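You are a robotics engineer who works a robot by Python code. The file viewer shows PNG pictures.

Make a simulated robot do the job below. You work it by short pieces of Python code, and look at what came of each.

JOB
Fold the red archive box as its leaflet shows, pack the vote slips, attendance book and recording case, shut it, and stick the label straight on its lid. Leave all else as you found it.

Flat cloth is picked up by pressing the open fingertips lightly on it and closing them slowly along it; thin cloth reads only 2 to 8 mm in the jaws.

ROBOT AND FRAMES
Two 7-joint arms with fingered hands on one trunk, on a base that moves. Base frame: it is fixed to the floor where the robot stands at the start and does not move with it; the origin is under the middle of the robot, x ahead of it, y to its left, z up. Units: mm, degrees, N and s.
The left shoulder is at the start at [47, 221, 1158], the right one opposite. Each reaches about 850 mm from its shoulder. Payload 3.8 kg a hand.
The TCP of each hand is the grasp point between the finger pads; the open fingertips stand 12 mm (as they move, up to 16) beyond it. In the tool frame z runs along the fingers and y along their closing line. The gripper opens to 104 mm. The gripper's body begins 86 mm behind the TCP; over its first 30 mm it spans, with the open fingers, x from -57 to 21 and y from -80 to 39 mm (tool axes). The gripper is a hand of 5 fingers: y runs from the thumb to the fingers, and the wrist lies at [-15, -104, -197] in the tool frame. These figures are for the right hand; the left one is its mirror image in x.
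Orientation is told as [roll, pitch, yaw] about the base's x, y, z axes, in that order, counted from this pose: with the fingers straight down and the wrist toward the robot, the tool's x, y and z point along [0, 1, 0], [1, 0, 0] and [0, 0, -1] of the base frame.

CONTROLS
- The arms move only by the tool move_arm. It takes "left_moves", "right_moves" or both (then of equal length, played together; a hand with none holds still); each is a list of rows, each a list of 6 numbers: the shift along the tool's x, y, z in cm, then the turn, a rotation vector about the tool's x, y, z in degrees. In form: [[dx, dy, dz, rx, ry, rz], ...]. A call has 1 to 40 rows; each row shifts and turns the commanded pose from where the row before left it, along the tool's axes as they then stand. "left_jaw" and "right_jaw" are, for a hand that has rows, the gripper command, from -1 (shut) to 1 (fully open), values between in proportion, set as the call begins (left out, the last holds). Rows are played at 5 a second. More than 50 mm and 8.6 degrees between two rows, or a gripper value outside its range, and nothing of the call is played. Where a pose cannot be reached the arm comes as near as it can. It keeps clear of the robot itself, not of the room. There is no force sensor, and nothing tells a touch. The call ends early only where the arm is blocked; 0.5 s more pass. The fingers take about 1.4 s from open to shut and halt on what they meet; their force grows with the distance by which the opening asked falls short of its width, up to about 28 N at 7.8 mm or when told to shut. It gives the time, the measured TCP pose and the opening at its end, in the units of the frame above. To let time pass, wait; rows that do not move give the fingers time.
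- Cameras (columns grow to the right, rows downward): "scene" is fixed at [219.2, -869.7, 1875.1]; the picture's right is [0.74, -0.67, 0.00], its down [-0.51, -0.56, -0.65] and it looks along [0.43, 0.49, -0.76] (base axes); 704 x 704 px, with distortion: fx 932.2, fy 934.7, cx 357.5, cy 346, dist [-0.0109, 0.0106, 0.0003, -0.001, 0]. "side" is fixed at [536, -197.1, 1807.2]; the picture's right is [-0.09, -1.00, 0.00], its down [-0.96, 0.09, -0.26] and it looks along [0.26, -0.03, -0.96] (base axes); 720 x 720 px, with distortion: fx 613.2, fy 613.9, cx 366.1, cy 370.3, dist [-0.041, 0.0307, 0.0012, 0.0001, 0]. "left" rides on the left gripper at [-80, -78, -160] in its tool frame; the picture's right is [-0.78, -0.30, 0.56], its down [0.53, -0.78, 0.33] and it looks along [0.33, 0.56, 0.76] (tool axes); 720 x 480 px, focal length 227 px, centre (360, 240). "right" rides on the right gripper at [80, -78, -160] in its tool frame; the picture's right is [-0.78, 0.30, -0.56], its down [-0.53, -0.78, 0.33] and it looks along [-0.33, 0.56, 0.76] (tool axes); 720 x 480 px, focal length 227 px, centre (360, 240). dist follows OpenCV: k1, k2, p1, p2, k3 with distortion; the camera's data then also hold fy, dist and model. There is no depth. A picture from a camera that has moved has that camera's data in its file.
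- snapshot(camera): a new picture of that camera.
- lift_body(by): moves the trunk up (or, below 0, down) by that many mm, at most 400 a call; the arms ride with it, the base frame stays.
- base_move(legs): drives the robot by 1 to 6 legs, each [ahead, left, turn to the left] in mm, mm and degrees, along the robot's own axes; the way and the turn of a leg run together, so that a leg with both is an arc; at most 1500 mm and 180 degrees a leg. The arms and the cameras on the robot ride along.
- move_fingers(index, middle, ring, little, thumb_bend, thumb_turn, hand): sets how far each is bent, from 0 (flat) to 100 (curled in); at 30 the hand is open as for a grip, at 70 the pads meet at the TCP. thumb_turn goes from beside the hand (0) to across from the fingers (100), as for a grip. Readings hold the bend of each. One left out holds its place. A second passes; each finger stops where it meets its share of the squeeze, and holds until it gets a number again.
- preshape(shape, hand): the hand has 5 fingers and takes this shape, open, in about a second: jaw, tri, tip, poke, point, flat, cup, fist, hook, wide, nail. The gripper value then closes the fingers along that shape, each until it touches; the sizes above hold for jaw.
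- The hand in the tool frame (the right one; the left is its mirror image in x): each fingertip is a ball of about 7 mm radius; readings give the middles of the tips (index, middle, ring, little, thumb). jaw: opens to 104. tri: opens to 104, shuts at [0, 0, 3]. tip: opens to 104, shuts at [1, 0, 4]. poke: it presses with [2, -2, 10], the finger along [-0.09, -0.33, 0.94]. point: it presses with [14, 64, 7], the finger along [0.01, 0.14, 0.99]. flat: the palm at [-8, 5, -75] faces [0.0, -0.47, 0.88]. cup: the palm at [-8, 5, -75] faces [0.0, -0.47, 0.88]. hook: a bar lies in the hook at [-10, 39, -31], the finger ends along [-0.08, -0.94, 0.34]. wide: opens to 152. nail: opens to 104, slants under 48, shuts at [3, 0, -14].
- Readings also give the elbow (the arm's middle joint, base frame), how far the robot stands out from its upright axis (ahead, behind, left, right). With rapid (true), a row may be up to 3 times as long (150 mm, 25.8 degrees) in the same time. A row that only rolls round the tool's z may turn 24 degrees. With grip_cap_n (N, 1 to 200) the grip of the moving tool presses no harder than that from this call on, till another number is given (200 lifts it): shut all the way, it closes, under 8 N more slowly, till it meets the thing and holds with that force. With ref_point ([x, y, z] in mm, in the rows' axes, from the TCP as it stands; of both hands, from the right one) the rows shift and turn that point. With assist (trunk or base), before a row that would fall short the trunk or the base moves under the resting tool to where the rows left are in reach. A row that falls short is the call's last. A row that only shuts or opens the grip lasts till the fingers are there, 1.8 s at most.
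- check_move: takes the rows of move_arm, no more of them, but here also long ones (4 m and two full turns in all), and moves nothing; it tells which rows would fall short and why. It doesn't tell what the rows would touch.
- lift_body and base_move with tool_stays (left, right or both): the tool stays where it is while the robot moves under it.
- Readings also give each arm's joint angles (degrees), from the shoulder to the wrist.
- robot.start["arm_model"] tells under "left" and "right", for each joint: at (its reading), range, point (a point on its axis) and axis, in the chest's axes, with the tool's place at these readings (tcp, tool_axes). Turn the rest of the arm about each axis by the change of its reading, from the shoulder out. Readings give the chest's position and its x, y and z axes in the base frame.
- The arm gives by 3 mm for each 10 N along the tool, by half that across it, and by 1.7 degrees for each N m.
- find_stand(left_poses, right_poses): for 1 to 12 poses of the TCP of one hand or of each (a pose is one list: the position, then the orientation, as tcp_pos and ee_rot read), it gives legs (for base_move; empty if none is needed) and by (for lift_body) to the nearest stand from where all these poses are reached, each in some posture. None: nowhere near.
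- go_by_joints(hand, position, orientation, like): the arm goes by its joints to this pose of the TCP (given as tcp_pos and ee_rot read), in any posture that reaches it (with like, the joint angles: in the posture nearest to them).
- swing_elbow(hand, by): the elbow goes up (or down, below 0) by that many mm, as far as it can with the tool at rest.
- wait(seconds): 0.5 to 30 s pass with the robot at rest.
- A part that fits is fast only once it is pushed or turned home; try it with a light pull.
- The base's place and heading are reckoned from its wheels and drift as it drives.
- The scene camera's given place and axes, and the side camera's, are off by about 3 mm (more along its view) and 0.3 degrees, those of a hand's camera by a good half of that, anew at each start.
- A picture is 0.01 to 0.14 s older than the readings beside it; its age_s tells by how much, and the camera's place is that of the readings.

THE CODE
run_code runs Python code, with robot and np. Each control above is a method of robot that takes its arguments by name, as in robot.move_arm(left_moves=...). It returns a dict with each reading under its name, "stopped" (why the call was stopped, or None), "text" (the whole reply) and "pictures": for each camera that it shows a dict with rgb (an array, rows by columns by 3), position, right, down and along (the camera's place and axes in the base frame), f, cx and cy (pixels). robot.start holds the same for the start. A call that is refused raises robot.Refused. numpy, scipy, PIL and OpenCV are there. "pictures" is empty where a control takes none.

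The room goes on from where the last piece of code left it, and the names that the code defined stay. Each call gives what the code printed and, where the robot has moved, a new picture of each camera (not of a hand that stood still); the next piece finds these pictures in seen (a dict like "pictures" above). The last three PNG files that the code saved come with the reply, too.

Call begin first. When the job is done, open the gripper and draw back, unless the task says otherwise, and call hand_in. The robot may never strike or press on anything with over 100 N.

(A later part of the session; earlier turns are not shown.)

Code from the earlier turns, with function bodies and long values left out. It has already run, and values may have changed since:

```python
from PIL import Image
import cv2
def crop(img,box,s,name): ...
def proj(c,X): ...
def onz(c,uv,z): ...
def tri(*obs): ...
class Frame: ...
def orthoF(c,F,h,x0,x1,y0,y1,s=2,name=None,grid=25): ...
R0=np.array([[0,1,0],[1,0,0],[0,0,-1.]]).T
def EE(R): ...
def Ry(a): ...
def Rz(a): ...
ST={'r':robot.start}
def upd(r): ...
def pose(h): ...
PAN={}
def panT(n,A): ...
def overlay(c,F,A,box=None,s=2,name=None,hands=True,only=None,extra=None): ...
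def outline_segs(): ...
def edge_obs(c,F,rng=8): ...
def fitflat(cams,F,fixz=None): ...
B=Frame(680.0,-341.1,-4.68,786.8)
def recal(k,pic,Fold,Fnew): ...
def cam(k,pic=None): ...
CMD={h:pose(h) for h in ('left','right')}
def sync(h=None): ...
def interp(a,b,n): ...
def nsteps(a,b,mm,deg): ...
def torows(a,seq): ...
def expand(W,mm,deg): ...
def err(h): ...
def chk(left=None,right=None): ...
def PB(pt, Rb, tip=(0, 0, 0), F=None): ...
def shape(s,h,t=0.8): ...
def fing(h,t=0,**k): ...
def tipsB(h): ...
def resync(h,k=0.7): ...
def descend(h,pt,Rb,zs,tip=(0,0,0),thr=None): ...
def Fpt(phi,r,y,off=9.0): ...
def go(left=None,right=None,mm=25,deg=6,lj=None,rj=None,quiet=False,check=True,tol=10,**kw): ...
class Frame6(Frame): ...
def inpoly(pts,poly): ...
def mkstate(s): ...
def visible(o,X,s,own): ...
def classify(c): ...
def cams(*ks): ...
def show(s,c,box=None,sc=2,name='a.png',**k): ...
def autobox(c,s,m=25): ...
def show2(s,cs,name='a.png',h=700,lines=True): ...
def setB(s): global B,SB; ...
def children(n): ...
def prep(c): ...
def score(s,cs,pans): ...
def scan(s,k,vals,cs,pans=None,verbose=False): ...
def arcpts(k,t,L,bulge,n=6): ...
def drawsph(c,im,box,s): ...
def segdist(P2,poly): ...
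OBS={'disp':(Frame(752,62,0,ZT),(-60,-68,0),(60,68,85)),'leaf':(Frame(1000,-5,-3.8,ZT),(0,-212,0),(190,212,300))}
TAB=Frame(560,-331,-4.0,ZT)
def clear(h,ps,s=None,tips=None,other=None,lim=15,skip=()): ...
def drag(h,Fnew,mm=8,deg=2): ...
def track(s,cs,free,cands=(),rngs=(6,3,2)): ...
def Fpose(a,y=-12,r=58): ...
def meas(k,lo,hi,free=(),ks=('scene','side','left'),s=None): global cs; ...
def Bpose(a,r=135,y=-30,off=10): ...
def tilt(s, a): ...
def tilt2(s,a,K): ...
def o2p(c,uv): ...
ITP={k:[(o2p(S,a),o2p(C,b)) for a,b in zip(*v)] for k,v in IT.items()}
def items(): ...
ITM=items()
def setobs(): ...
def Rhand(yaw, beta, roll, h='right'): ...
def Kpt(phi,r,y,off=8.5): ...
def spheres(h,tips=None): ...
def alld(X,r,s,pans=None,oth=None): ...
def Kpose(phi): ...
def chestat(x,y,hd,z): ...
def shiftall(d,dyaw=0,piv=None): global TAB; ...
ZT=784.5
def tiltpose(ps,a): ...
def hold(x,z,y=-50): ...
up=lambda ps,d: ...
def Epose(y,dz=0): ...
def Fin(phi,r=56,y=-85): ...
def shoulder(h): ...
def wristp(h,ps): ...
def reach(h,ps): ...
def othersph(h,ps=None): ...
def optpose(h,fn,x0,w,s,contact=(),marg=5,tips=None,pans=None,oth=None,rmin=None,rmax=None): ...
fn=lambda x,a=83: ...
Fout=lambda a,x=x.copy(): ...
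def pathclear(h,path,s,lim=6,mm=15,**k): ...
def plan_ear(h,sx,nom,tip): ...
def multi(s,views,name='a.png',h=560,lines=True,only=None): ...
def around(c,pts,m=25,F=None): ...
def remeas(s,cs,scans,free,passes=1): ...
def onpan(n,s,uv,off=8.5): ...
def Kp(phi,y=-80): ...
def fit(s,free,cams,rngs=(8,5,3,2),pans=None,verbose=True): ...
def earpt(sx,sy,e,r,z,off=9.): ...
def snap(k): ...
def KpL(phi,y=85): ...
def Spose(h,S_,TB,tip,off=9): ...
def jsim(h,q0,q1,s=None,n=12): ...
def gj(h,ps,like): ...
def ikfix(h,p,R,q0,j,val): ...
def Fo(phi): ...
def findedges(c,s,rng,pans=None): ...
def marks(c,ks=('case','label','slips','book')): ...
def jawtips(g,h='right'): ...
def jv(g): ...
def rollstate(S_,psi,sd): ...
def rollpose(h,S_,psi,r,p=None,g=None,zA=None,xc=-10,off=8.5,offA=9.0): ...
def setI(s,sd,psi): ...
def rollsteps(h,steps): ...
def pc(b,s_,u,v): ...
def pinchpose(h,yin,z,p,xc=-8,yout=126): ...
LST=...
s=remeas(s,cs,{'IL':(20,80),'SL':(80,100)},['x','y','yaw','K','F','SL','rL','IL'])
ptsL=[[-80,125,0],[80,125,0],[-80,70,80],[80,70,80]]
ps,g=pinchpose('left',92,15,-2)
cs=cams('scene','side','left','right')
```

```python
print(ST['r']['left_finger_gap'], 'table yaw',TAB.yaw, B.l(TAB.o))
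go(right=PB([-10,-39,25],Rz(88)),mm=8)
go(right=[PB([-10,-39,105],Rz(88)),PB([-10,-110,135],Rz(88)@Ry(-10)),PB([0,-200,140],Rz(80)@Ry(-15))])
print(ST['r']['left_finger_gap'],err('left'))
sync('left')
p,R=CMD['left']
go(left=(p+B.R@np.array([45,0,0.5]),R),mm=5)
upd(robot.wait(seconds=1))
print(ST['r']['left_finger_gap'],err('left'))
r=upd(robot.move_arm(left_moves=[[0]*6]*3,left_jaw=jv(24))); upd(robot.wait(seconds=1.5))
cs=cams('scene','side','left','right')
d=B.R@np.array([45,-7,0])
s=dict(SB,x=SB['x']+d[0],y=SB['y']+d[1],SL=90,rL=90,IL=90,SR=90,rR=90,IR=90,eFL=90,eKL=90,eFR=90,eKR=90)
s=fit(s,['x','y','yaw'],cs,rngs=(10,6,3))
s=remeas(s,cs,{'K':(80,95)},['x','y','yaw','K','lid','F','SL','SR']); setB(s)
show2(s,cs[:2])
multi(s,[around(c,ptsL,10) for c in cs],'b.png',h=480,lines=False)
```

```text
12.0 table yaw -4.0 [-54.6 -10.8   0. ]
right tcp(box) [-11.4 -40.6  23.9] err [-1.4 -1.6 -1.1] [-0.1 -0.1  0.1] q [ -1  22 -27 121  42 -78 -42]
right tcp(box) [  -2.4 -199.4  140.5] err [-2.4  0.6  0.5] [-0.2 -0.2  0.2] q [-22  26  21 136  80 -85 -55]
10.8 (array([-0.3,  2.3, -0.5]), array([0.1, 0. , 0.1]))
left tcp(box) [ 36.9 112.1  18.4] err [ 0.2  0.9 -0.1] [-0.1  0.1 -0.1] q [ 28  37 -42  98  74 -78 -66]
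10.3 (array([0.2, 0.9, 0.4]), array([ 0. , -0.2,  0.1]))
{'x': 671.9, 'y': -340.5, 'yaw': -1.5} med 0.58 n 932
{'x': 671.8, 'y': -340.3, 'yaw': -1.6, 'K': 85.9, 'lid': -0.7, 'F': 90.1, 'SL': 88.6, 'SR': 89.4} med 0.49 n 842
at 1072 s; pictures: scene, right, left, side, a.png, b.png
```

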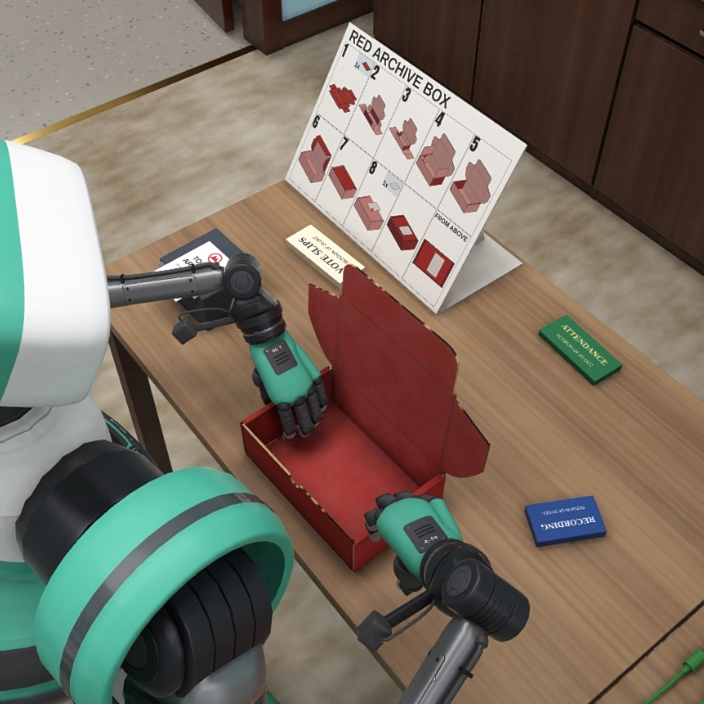

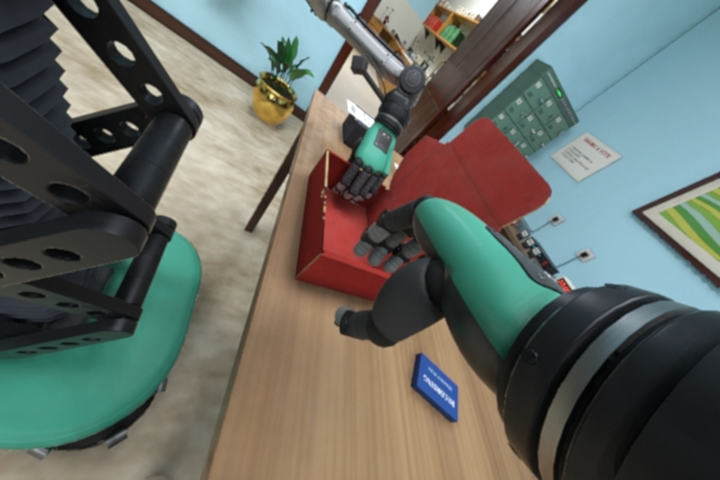

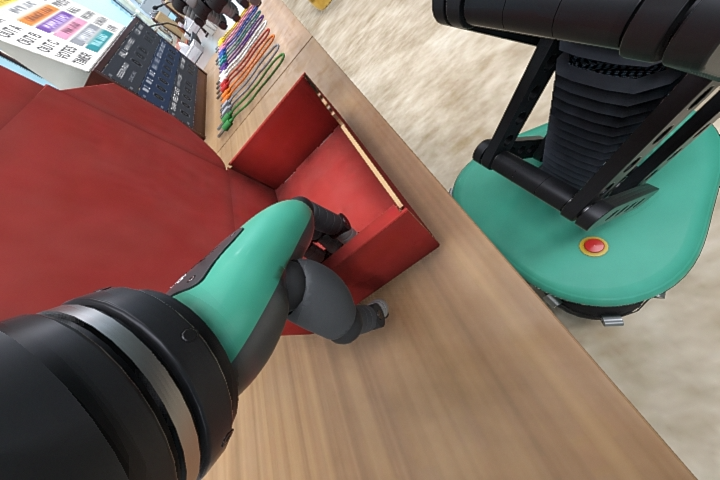

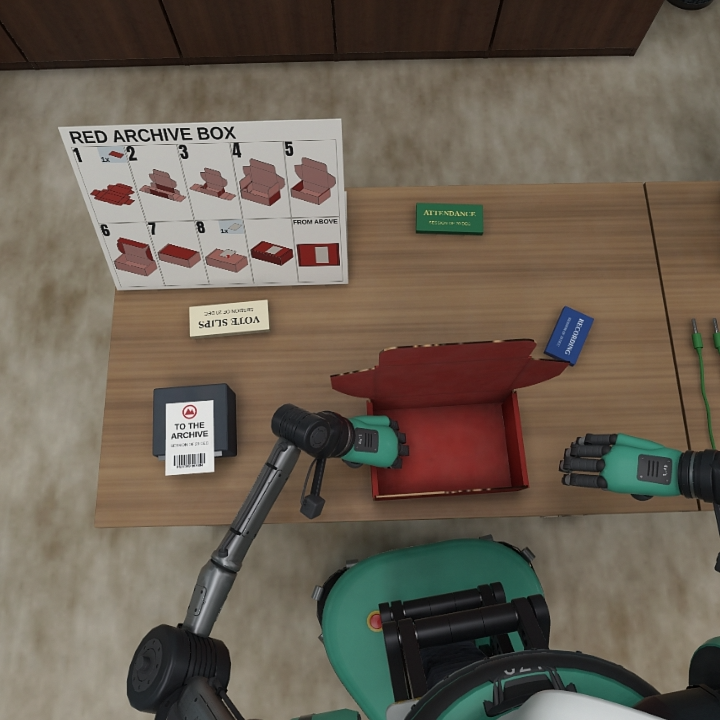

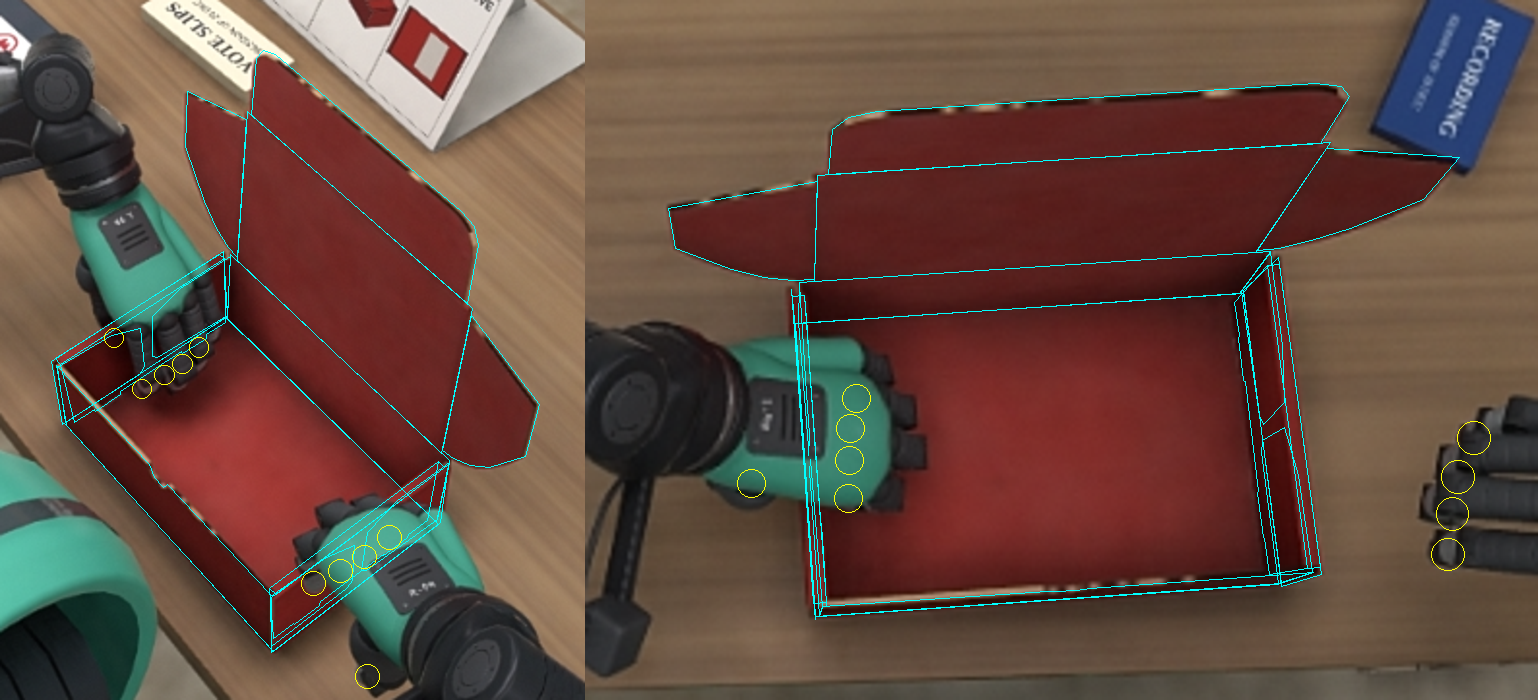

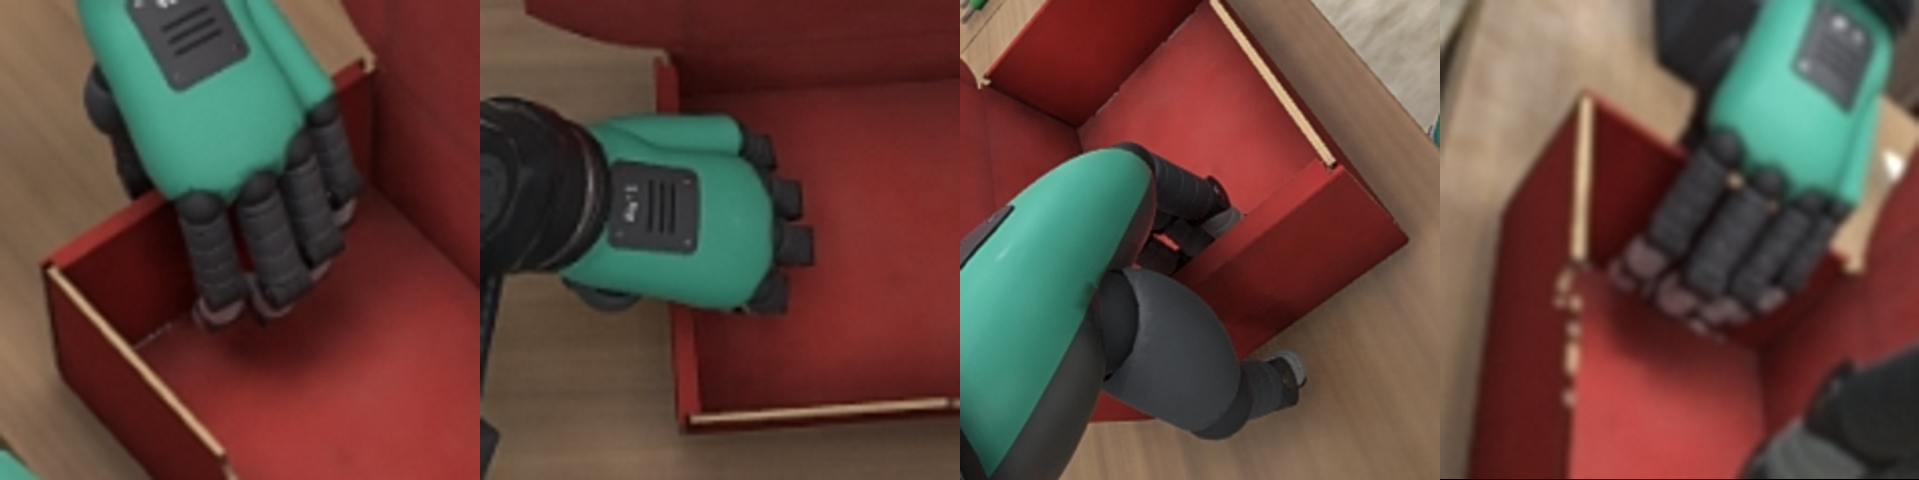

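```python
p,R=CMD['left']
go(left=[(p+np.array([0,0,95]),R),PB([-30,190,170],Rz(-70))])
print(ITM); print(ITP)
print({k:(np.round(v[0].o),v[0].yaw) for k,v in OBS.items()})
print(ST['r']['stands out'],ST['r']['chest position'],ST['r']['robot x, y, heading'],ST['r']['trunk travel left (down, up)'],shoulder('left'),shoulder('right'))
cs=cams('scene','side')
W0=Frame(0,0,0,0)
ims=[]
for nm,(x,y,z) in {'slips':(935,2,798),'book':(1095,-408,794),'case':(849,-588,795)}.items():
    row=[orthoF(c,W0,z,x-90,x+90,y-90,y+90,2.6,None,grid=25) for c in cs]; ims.append(row)
o=Image.new('RGB',(470*3,470*2))
for i,row in enumerate(ims):
    for j,im in enumerate(row): o.paste(im,(470*i,470*j))
o.save('a.png')
```

```text
left tcp(box) [-31.4 190.8 170.7] err [-1.4  0.8  0.7] [ 0.  -0.3  0.4] q [ 20  57 -19 124  84 -76 -36]
{'book': {'c': array([1095.7, -408.9,  796.1]), 'yaw': np.float64(-6.884867084353647), 'ly': np.float64(123.03780137230585), 'lx': np.float64(56.97476714798073), 'X': array([[1132.2, -351. ,  795.3],
       [1115.8, -473.6,  797. ],
       [1060.1, -466.3,  796.3],
       [1074.7, -344.8,  795.7]])}, 'case': {'c': array([ 849.7, -588.2,  797.6]), 'yaw': np.float64(-32.39348398919432), 'ly': np.float64(53.88041624221731), 'lx': np.float64(93.11979980289453), 'X': array([[ 902.4, -589.9,  798.3],
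       [ 875.6, -636.5,  797.5],
       [ 796.7, -586.6,  797.2],
       [ 824. , -540. ,  797.3]])}, 'slips': {'c': array([935.5,   2.3, 800. ]), 'yaw': np.float64(0.3285020714293833), 'ly': np.float64(138.64820302742177), 'lx': np.float64(55.76667719274275), 'X': array([[963. ,  72. , 800.1],
       [963.7, -67. , 799.4],
       [907.9, -67. , 799.9],
       [907.3,  71.3, 800.5]])}, 'label': {'c': array([720.2,  59.2, 859.5]), 'yaw': np.float64(-1.4145441326968875), 'ly': np.float64(75.03343318389759), 'lx': np.float64(112.6725345380788), 'X': array([[776.6,  95. , 861.5],
       [776.4,  20.5, 859.3],
       [663.3,  22.8, 858.1],
       [664.5,  98.3, 858.9]])}, 'disp': {'c': array([749.6,  58.9, 856.1]), 'yaw': np.float64(-1.175447274461303), 'ly': np.float64(115.93531687467511), 'lx': np.float64(106.57373831173528), 'X': array([[803.4, 115.7, 857.4],
       [802.4,  -0.1, 855.1],
       [695. ,   2. , 856. ],
       [697.6, 118. , 855.9]])}}
{'book': [(array([415.8, 202.7]), array([565.8, 314.4])), (array([482.4, 204.5]), array([622. , 364.3])), (array([482.7, 232.3]), array([594.8, 380.8])), (array([416., 231.]), array([539.2, 329.8]))], 'case': [(array([565. , 306.1]), array([592.6, 495.8])), (array([593.5, 318.2]), array([607.4, 531.1])), (array([573.9, 363.9]), array([538.5, 541.5])), (array([544.8, 351. ]), array([525.2, 505.9]))], 'slips': [(array([188.9, 306.6]), array([310.4, 224.2])), (array([267.5, 299.4]), array([365.3, 267.1])), (array([269.1, 329. ]), array([339.4, 283.2])), (array([189.8, 336.2]), array([284.9, 239.1]))], 'label': [(array([165.8, 403.5]), array([208.9, 240.4])), (array([212.8, 399.9]), array([237.6, 266.2])), (array([213.8, 471.3]), array([175.7, 301.4])), (array([164.9, 475.1]), array([148.3, 273.9]))], 'disp': [(array([153.7, 388.8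]), array([215. , 228.2])), (array([225.9, 383.2]), array([259. , 267.4])), (array([226.7, 450. ]), array([201.7, 299.7])), (array([152.7, 454.9]), array([159.4, 258.6]))]}
{'disp': (array([749.,  59., 784.]), np.float64(-1.175447274461303)), 'leaf': (array([1000.,   -5.,  784.]), -3.8), 'book': (array([1095., -409.,  784.]), np.float64(-6.884867084353647)), 'case': (array([ 849., -588.,  784.]), np.float64(-32.39348398919432)), 'slips': (array([935.,   3., 784.]), np.float64(0.3285020714293833)), 'label': (array([720.,  60., 784.]), np.float64(-1.4145441326968875))}
[442.0, 358.0, 541.0, 426.0] [274.2, -351.7, 1225.8] [283.1, -349.9, 4.3] [-297.0, 159.0] [ 297.2 -128.1 1223.3] [ 330.4 -569.1 1223.4]
at 1075 s; pictures: scene, left, side, a.png
```

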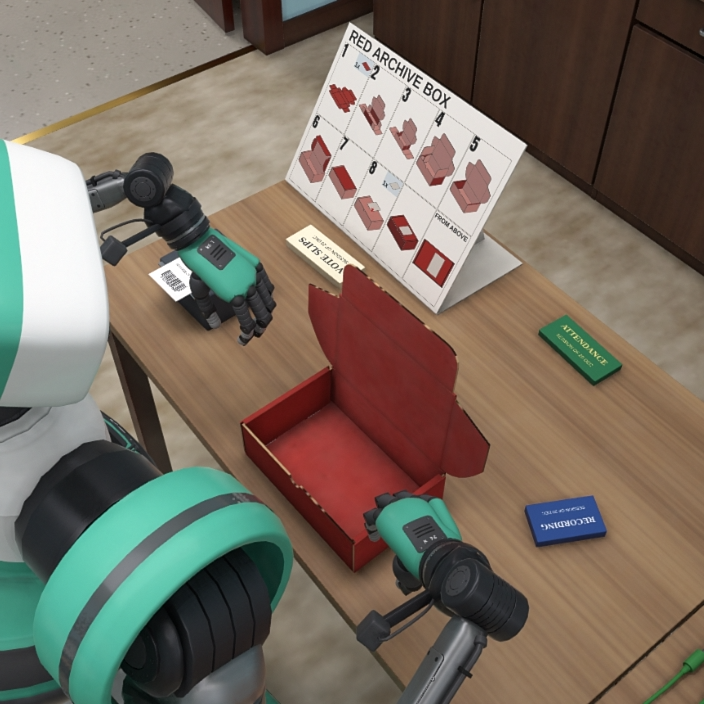

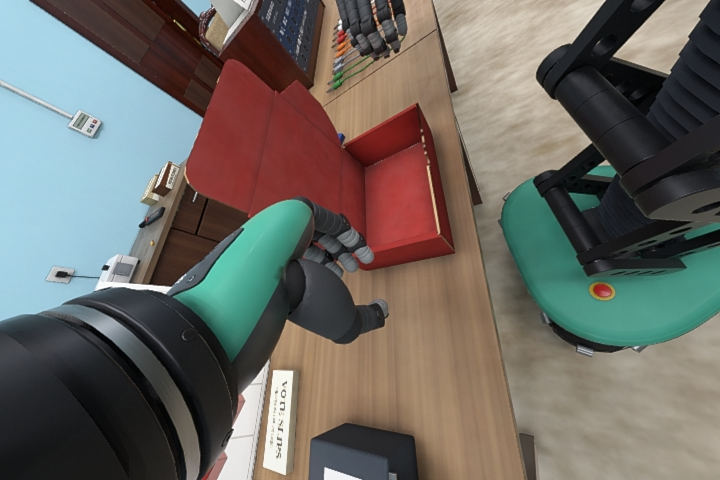

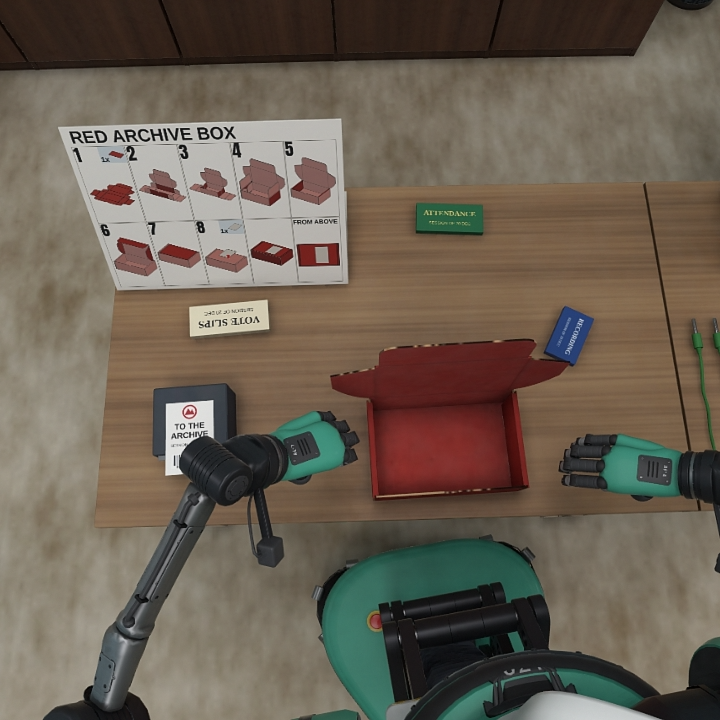

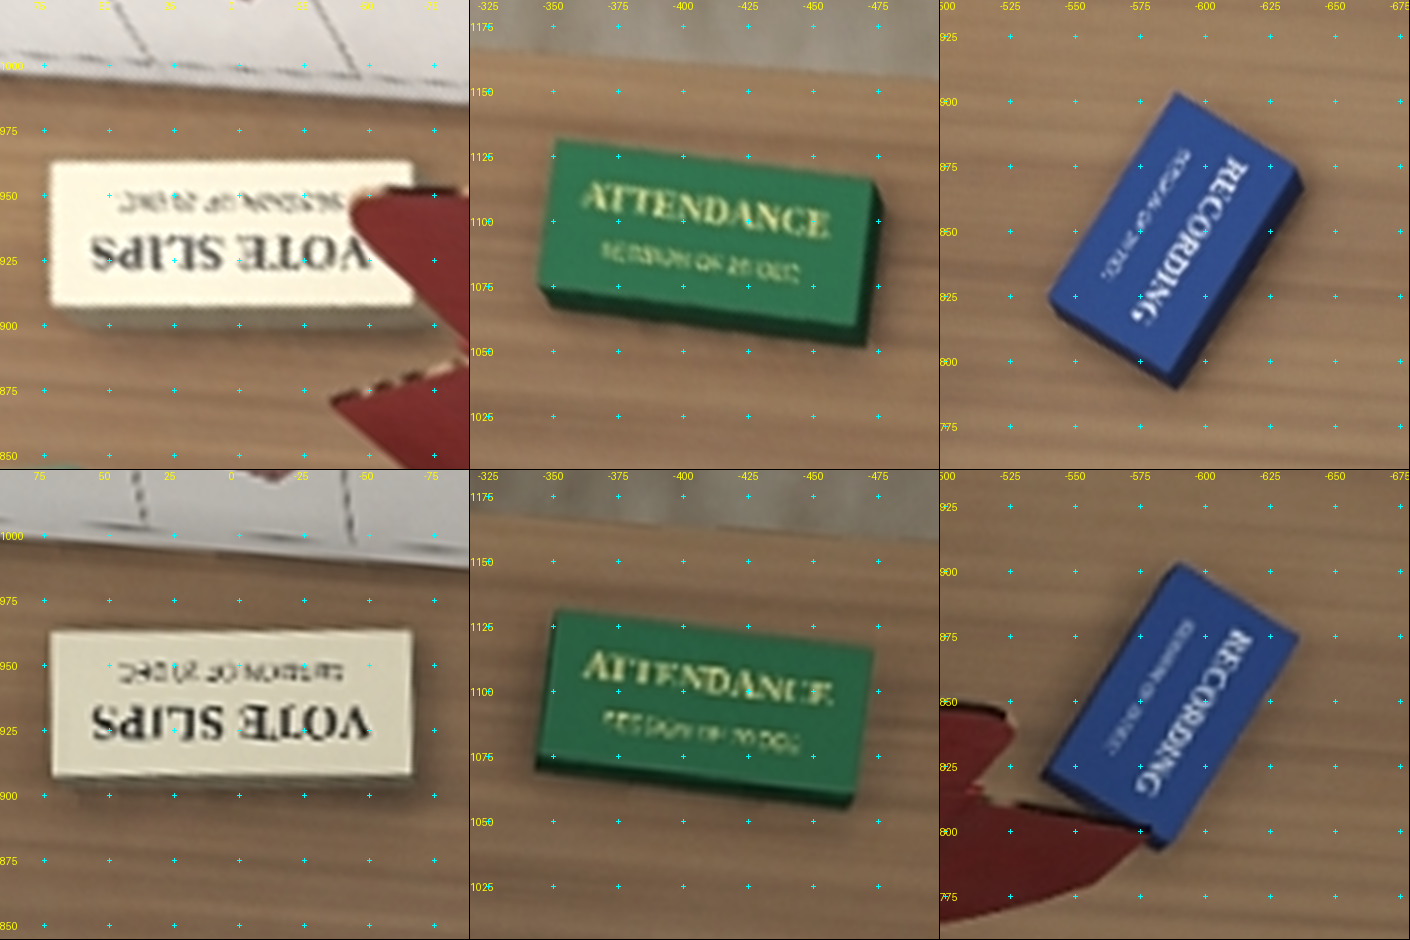

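```python
for a,b in [((59,127),(352,23)),((342,118),(528,147)),((119,290),(287,181)),((348,283),(439,311))]:
    print(tri((cs[1],a),(cs[0],b)))
ZTab=ZT-2.2
def PW(pt,Rw,tip=(0,0,0)): R=Rw@R0; return (np.array(pt,float)-R@np.array(tip,float),R)
pk={'slips':('left',PW([934.5,0,794],Rz(0.3))),'book':('right',PW([1095.4,-405,794],Rz(-7))),'case':('right',PW([849.4,-587.8,794],Rz(58)))}
for k,(h,ps) in pk.items(): print(k,round(reach(h,ps)),clear(h,ps,SB,tips=jawtips(40,h),lim=30))
for h in ('left','right'):
  for x in (0,8,15):
    for z in (12,27,40):
        ps=PB([x,0,z],Rz(0)); print(h,x,z,round(reach(h,ps)),clear(h,ps,SB,tips=jawtips(42,h),other=PB([0,500 if h=='right' else -500,300],Rz(0)),lim=14,skip=('table','base')))
def P6(ps): return [float(v) for v in np.r_[ps[0],EE(ps[1])]]
for k,(h,ps) in pk.items():
    print(k,robot.find_stand(**{h+'_poses':[P6(ps),P6(up(ps,100))]})['text'][:300])
    print(k,robot.find_stand(**{h+'_poses':[P6(ps),P6(up(ps,100)),P6(PB([8,0,20],Rz(0))),P6(PB([8,0,120],Rz(0)))]})['text'][:300])
```

```text
(array([1165.2,  194.3, 1041.1]), [1.0, 1.0])
(array([1137.5, -222. , 1039.9]), [0.8, 0.8])
(array([1013.9,  202. ,  783.7]), [0.8, 0.8])
(array([ 985.9, -212. ,  791.5]), [2.7, 2.7])
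slips 599 {'table': ('tip1', -1.5), 'leaf': ('f1', -0.5), 'slips': ('tip0', 4.4)}
book 718 {'table': ('tip1', -1.5), 'book': ('tip1', 4.1)}
case 543 {'table': ('tip1', -1.5), 'case': ('tip4', 5.5)}
left 0 12 405 {'F': ('f4', 9.8), 'K': ('f1', 8.3)}
left 0 27 397 {'F': ('f4', 11.3), 'K': ('f1', 9.3), 'lid': ('f1', 13.1)}
left 0 40 390 {'F': ('f4', 12.7), 'K': ('f1', 10.3), 'lid': ('f1', 11.8)}
left 8 12 410 {'K': ('f1', 0.3), 'lid': ('f1', 12.6)}
left 8 27 402 {'K': ('f1', 1.4), 'lid': ('f1', 6.0)}
left 8 40 395 {'K': ('f1', 2.3), 'lid': ('f1', 3.8)}
left 15 12 415 {'K': ('f1', -6.7), 'lid': ('f1', 6.5)}
left 15 27 407 {'K': ('f1', -5.6), 'lid': ('f1', 0.8)}
left 15 40 401 {'K': ('f1', -4.7), 'lid': ('f1', -3.1)}
right 0 12 395 {'F': ('f4', 9.8), 'K': ('f1', 8.3)}
right 0 27 386 {'F': ('f4', 11.3), 'K': ('f1', 9.3), 'lid': ('f1', 13.1)}
right 0 40 379 {'F': ('f4', 12.7), 'K': ('f1', 10.3), 'lid': ('f1', 11.8)}
right 8 12 400 {'K': ('f1', 0.3), 'lid': ('f1', 12.6)}
right 8 27 391 {'K': ('f1', 1.4), 'lid': ('f1', 6.0)}
right 8 40 384 {'K': ('f1', 2.3), 'lid': ('f1', 3.8)}
right 15 12 404 {'K': ('f1', -6.7), 'lid': ('f1', 6.5)}
right 15 27 396 {'K': ('f1', -5.6), 'lid': ('f1', 0.8)}
right 15 40 389 {'K': ('f1', -4.7), 'lid': ('f1', -3.1)}
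slips legs: []
by: -200.0
slips legs: []
by: -200.0
book legs: [[75.0, 0.0, 0.0], [0.0, 0.0, 15.0]]
by: -200.0
book legs: [[0.0, -150.0, 0.0], [0.0, 0.0, 30.0]]
by: -200.0
case legs: []
by: -100.0
case legs: []
by: -100.0
at 1075 s; pictures: scene, side
```

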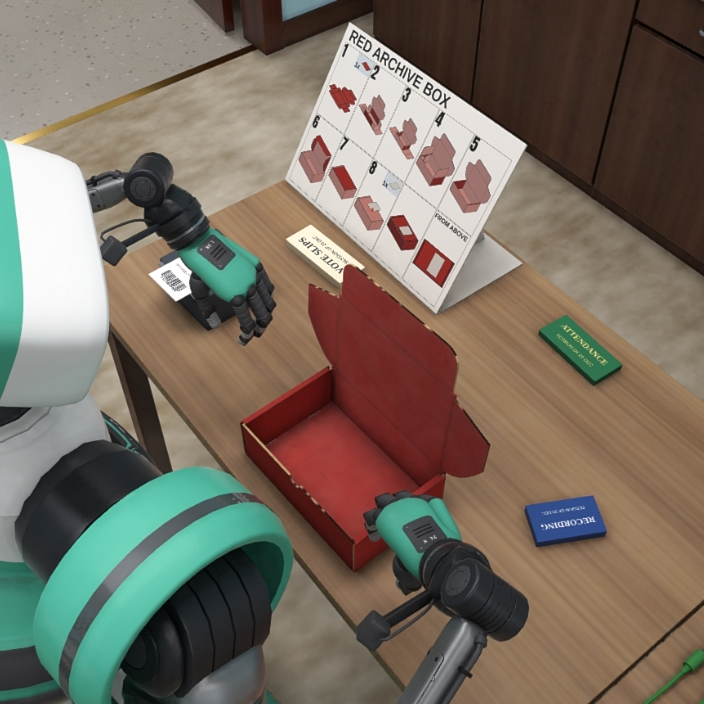

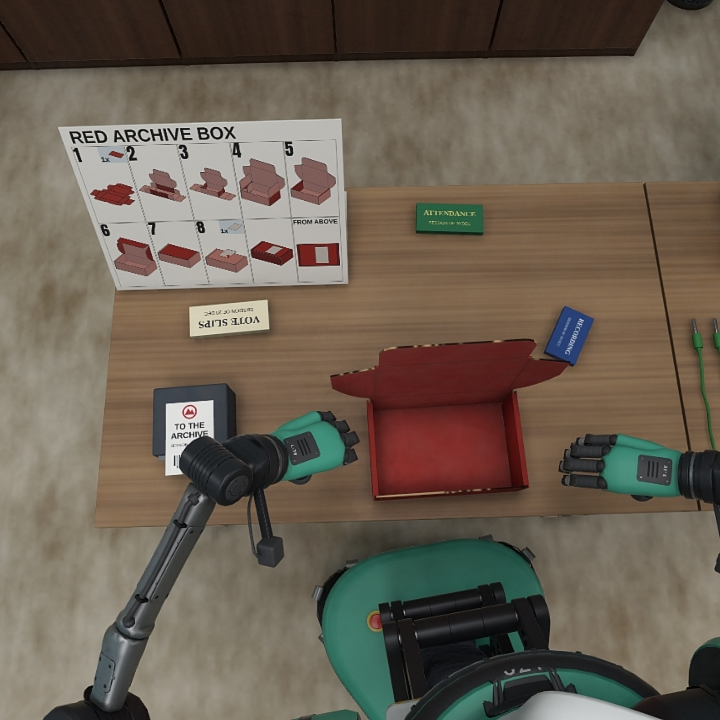

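```python
cs=cams('scene','side','left','right')
crop(cs[1]['rgb'],(300,510,600,720),3.2,'a.png')
crop(cs[2]['rgb'],(420,0,720,380),2.6,'b.png')
crop(cs[3]['rgb'],(0,30,360,480),2.2,'c.png')
```

```text
at 1075 s; pictures: a.png, b.png, c.png
```

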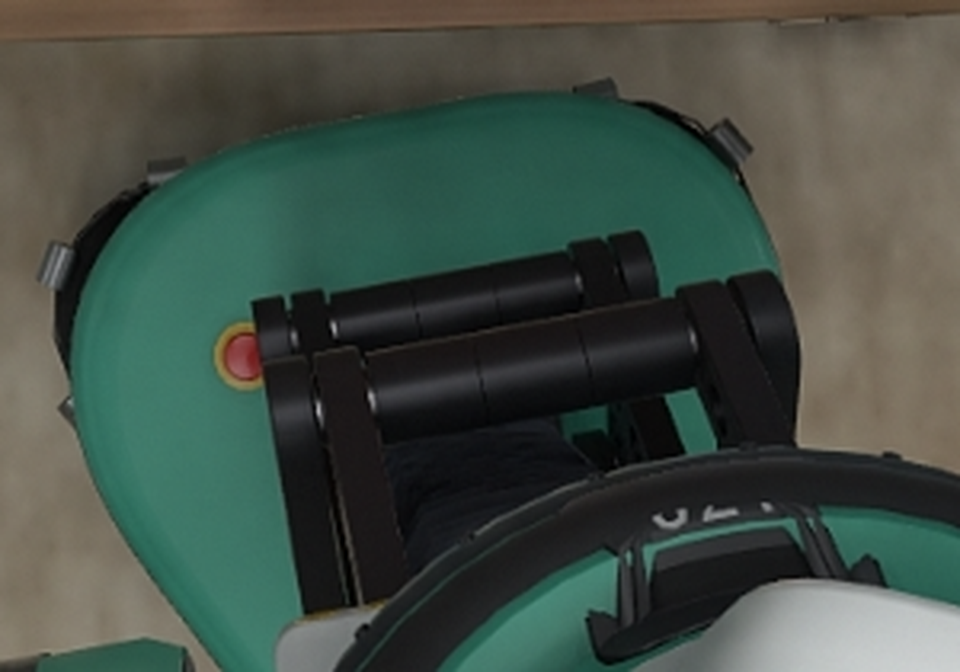

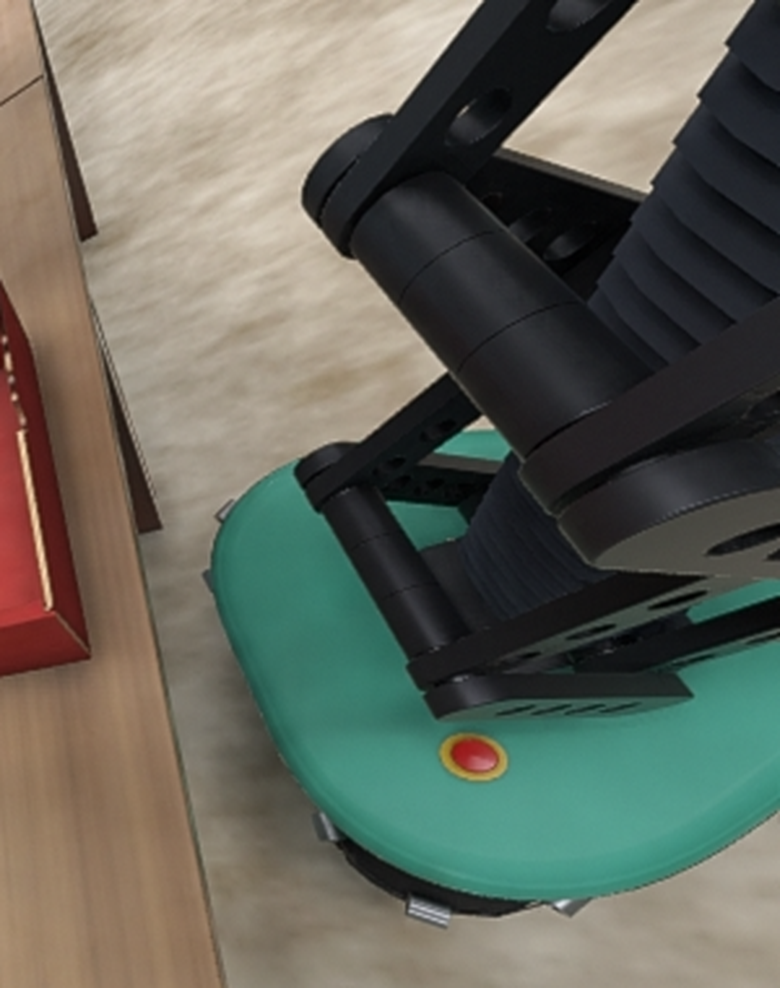

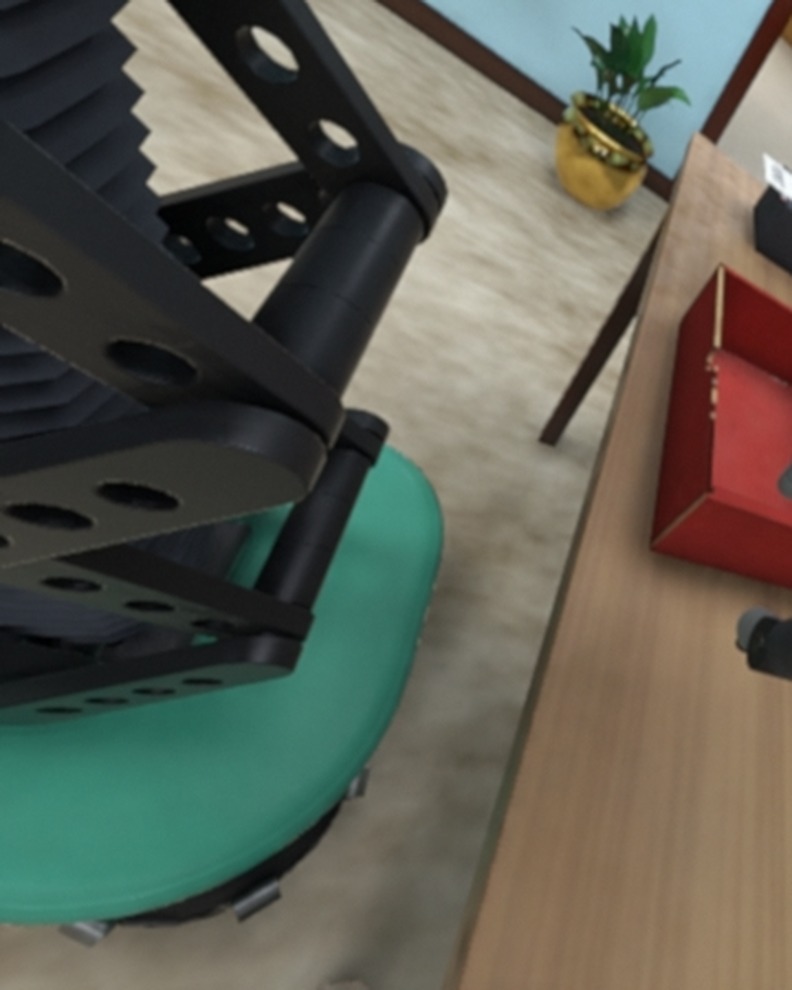

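```python
bs,bl,br=(300,510),(420,0),(0,30)
for nm,a,b,c_ in [('upper knee right',(775,285),(315,180),(315,470)),('upper knee left',(268,372),(590,550),(440,185)),('lower knee right',(645,240),(305,465),(295,660)),('lower knee left',(255,308),(440,705),(385,425))]:
    print(nm,tri((cs[1],pc(bs,3.2,*a)),(cs[2],pc(bl,2.6,*b)),(cs[3],pc(br,2.2,*c_))))
print(TAB.w([0,0,0]),TAB.w([0,-300,0]),TAB.w([0,300,0]))
print(tri((cs[1],pc(bs,3.2,240,355)),(cs[2],pc(bl,2.6,475,755))))
print(onz(cs[2],pc(bl,2.6,150,528),0),onz(cs[2],pc(bl,2.6,88,238),0),onz(cs[3],pc(br,2.2,548,442),0))
```

```text
upper knee right (array([ 426.7, -464. ,  794.7]), [3.2, 2.4, 4.3])
upper knee left (array([ 408.4, -214.8,  789.9]), [0.9, 3.3, 3.3])
lower knee right (array([ 425.4, -463.8,  492.7]), [3.6, 3.7, 4.1])
lower knee left (array([ 407.3, -218.8,  490.8]), [3.0, 2.5, 0.9])
[ 559.7 -330.6  784.5] [ 538.8 -629.9  784.5] [580.6 -31.3 784.5]
(array([ 359.1, -204.7,  308.4]), [1.0, 1.0])
[ 576.8 -719.5    0. ] [  527.7 -1543.4     0. ] [639.6 207.4   0. ]
at 1075 s; pictures: none, as the robot has not moved
```

```python
OBS['leaf']=(Frame(1000+25,-5,-3.8,ZT),(0,-212,40),(190,212,300)); OBS['leaf0']=(Frame(1000,-5,-3.8,ZT),(0,-212,0),(190,212,8))
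go(right=PB([-30,-290,170],Rz(60)@Ry(-5)))
r=upd(robot.lift_body(by=-120,tool_stays='both')); print(r['text'][:200]); print(err('left'),err('right'),r['chest position'],r['stands out'],r['left_elbow'],r['right_elbow'])
psS=PW([934.5,0,794],Rz(0.3))
pathS=[PW([680,-60,965],Rz(-35)),PW([760,0,950],Rz(-10)),PW([900,0,920],Rz(0.3)),up(psS,60),up(psS,20),psS]
pathclear('left',pathS,SB,lim=40,tips=jawtips(41,'left'))
chk(left=pathS)
```

```text
right tcp(box) [ -30.7 -290.2  169. ] err [-0.7 -0.2 -1. ] [-0.1 -0.2  0.4] q [-16  35  32 130  79 -90 -44]
time_s: 1078.9
left_tcp_pos: [646.7, -148.8, 955.5]
left_ee_rot: [0.0, -0.2, -71.4]
left_finger_gap: 35.2
left_shape: jaw
left_bend: [57.0, 57.0, 57.0, 57.0, 56.0, 100.0]
left_fingertips: [[-6.4, 23.7
(array([-0.3,  0.7,  1. ]), array([-0.2, -0.1,  0.2])) (array([0.7, 0.8, 0.4]), array([-0.1, -0.3,  0.4])) [312.7, -349.4, 1101.8] [443.0, 358.0, 552.0, 514.0] [412.6, 134.6, 977.5] [362.1, -786.5, 904.9]
path {'leaf': ('f1', 24.3), 'slips': ('tip0', 5.4), 'table': ('tip1', -1.5), 'leaf0': ('f1', 8.1)} reach 307 525
every row is in reach
left fingertips at the last pose, as now bent (base frame): [[958.0, -6.0, 791.0], [957.0, 12.0, 792.0], [957.0, 28.0, 794.0], [959.0, 42.0, 807.0], [909.0, 0.0, 791.0]]
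at 1079 s; pictures: scene, right, side
```

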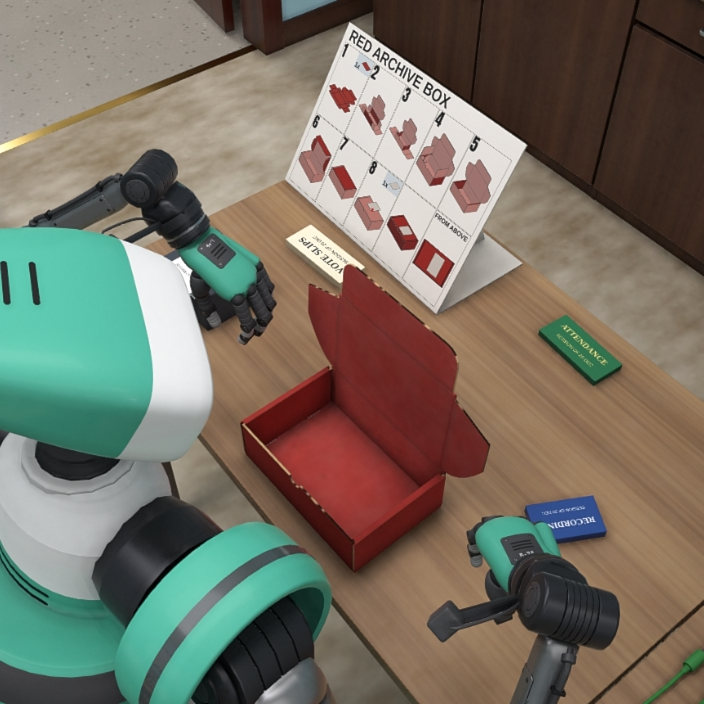

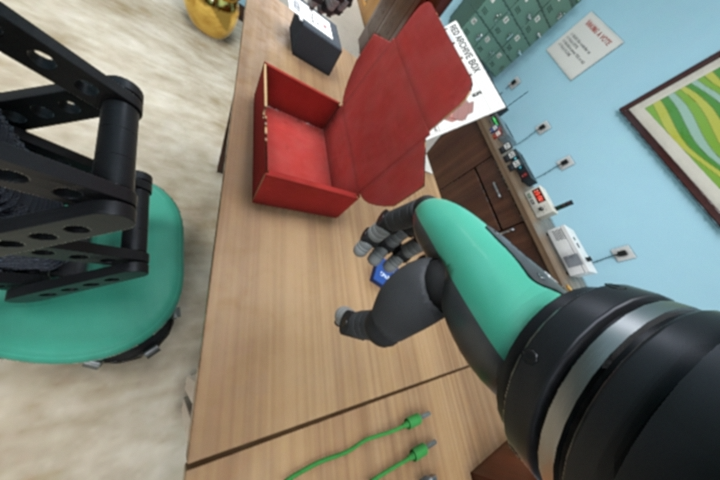

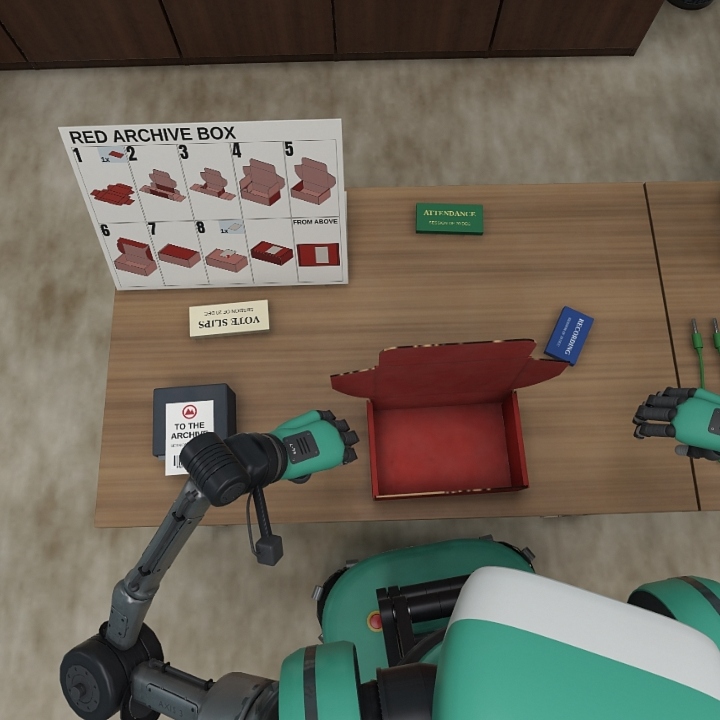

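```python
def armclear(h,s=None,el=None,wr=None,sh=None,lim=70):
    el=np.array(ST['r'][h+'_elbow']) if el is None else el; wr=wristp(h,pose(h)) if wr is None else wr; sh=shoulder(h) if sh is None else sh
    t=np.linspace(0,1,12)[:,None]; X=np.r_[sh+(el-sh)*t,el+(wr-el)*t]; r=np.r_[np.full(11,45),58,58,np.full(11,33)]; n=['up']*11+['elbow']*2+['fore']*11; out={}
    def put(k,d):
        i=int(d.argmin())
        if d[i]<lim: out[k]=(n[i],round(float(d[i])))
    T=TAB.l(X); put('table',np.hypot(np.maximum(0,-T[:,0]),np.maximum(0,T[:,2]))-r)
    for k,(F,lo,hi) in OBS.items():
        L=F.l(X); put(k,np.linalg.norm(np.maximum(0,np.maximum(np.array(lo)-L,L-np.array(hi))),axis=1)-r)
    F,A=mkstate(s or SB); L=F.l(X)
    for k in PAN:
        Ti=np.linalg.inv(panT(k,A)); q=L@Ti[:3,:3].T+Ti[:3,3]; put(k,np.hypot(segdist(q[:,:2],PAN[k][3]),q[:,2])-r-.8)
    return np.round(el),out
go(left=pathS[:2],lj=jv(41)); print(armclear('left'))
go(left=pathS[2]); print(armclear('left'))
go(left=pathS[3]); print(armclear('left'))
cs=cams('scene','side','left')
def corners(c,lx,ly,yaw): return np.array([np.array(c)+Rz(yaw)@np.array([a*lx/2,b*ly/2,0]) for a,b in [(1,1),(1,-1),(-1,-1),(-1,1)]])
Xs=corners([935.5,2.5,797.7],56,139,0.3)
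overlay(cs[2],None,None,(150,120,560,460),2.4,name='a.png',extra=Xs)
```

```text
left tcp(box) [ 78.3 343.3 166.4] err [-0.6  0.8  0.9] [-0.2 -0.3  0.1] q [ 35  70  -6 120  71 -79  18]
(array([ 383.,  154., 1013.]), {})
left tcp(box) [218.9 346.2 134.1] err [ 0.  -0.1 -1.4] [-0.1 -0.1 -0. ] q [ 63  45 -29  90  49 -82  17]
(array([506.,  84., 979.]), {})
left tcp(box) [253.8 347.3  69.5] err [0.4 0.  0. ] [-0.2 -0.1 -0. ] q [ 62  40 -32  79  45 -73  13]
(array([518.,  66., 963.]), {})
at 1085 s; pictures: scene, left, side, a.png
```

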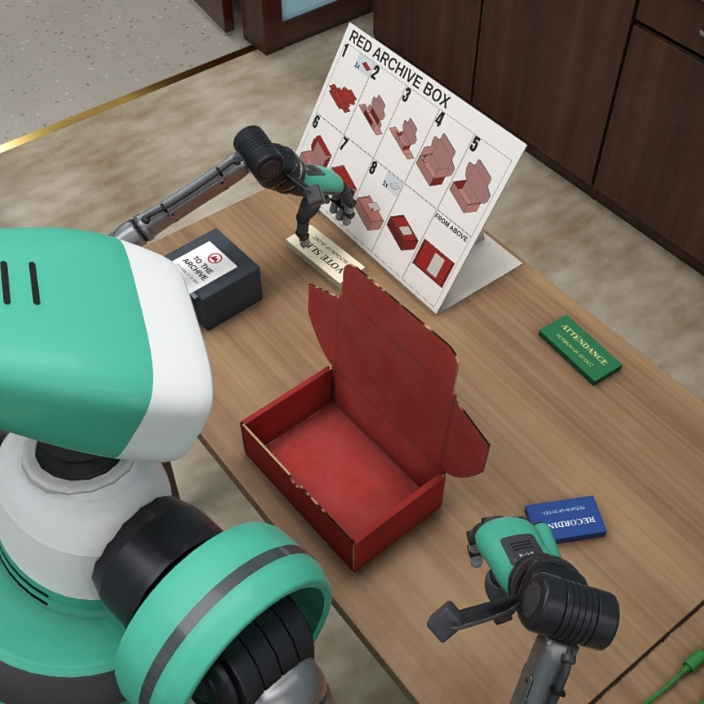

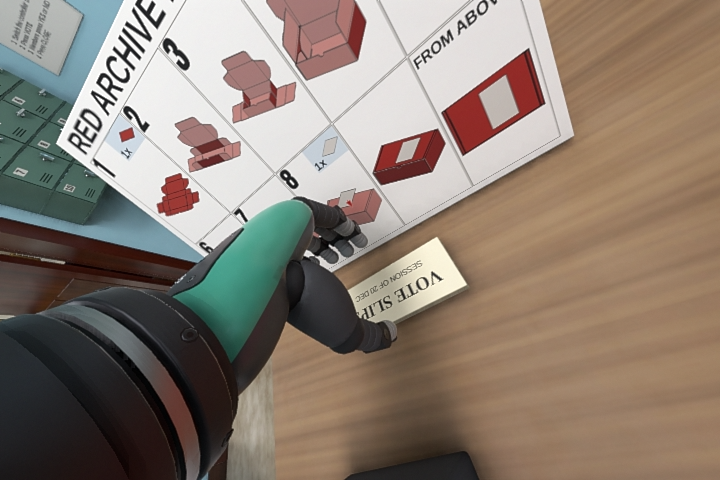

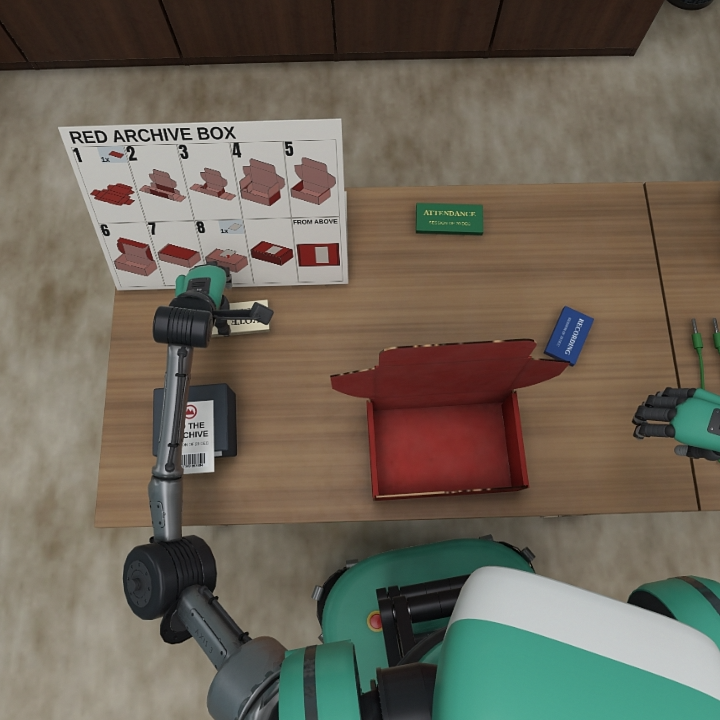

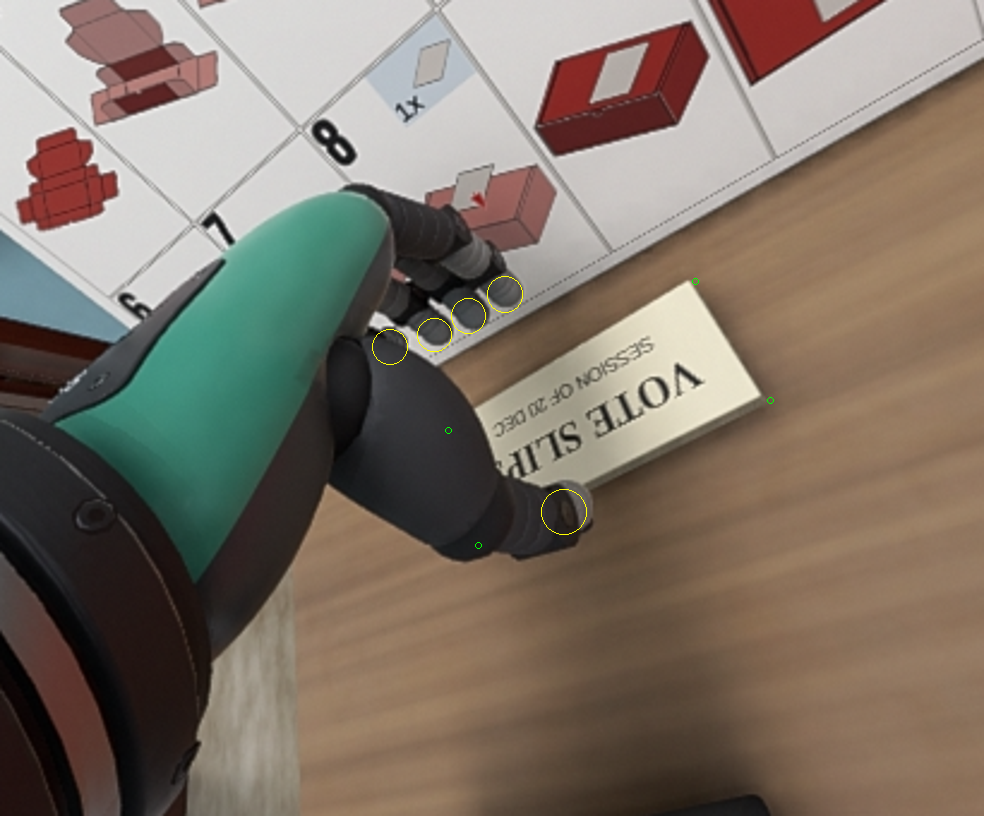

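```python
LF0=np.array([1013.9,202,783.7]); LF1=np.array([986.3,-212,783.7]); LT0=np.array([1165.2,194.3,1041.1])
lu=(LF1-LF0)/np.linalg.norm(LF1-LF0); lv=LT0-LF0; lv-=lu*(lv@lu); lv/=np.linalg.norm(lv)
def leafimg(c,u0,u1,v0,v1,sc):
    U,V=np.meshgrid(np.arange(u0,u1,1/sc),np.arange(v1,v0,-1/sc))
    X=LF0+U.reshape(-1,1)*lu+V.reshape(-1,1)*lv; uv=proj(c,X).reshape(U.shape+(2,)).astype(np.float32)
    return Image.fromarray(cv2.remap(c['rgb'],uv[...,0],uv[...,1],cv2.INTER_CUBIC))
LC1=cs[2]
leafimg(cs[2],235,425,0,145,7).save('a.png')
```

```text
at 1085 s; pictures: a.png
```

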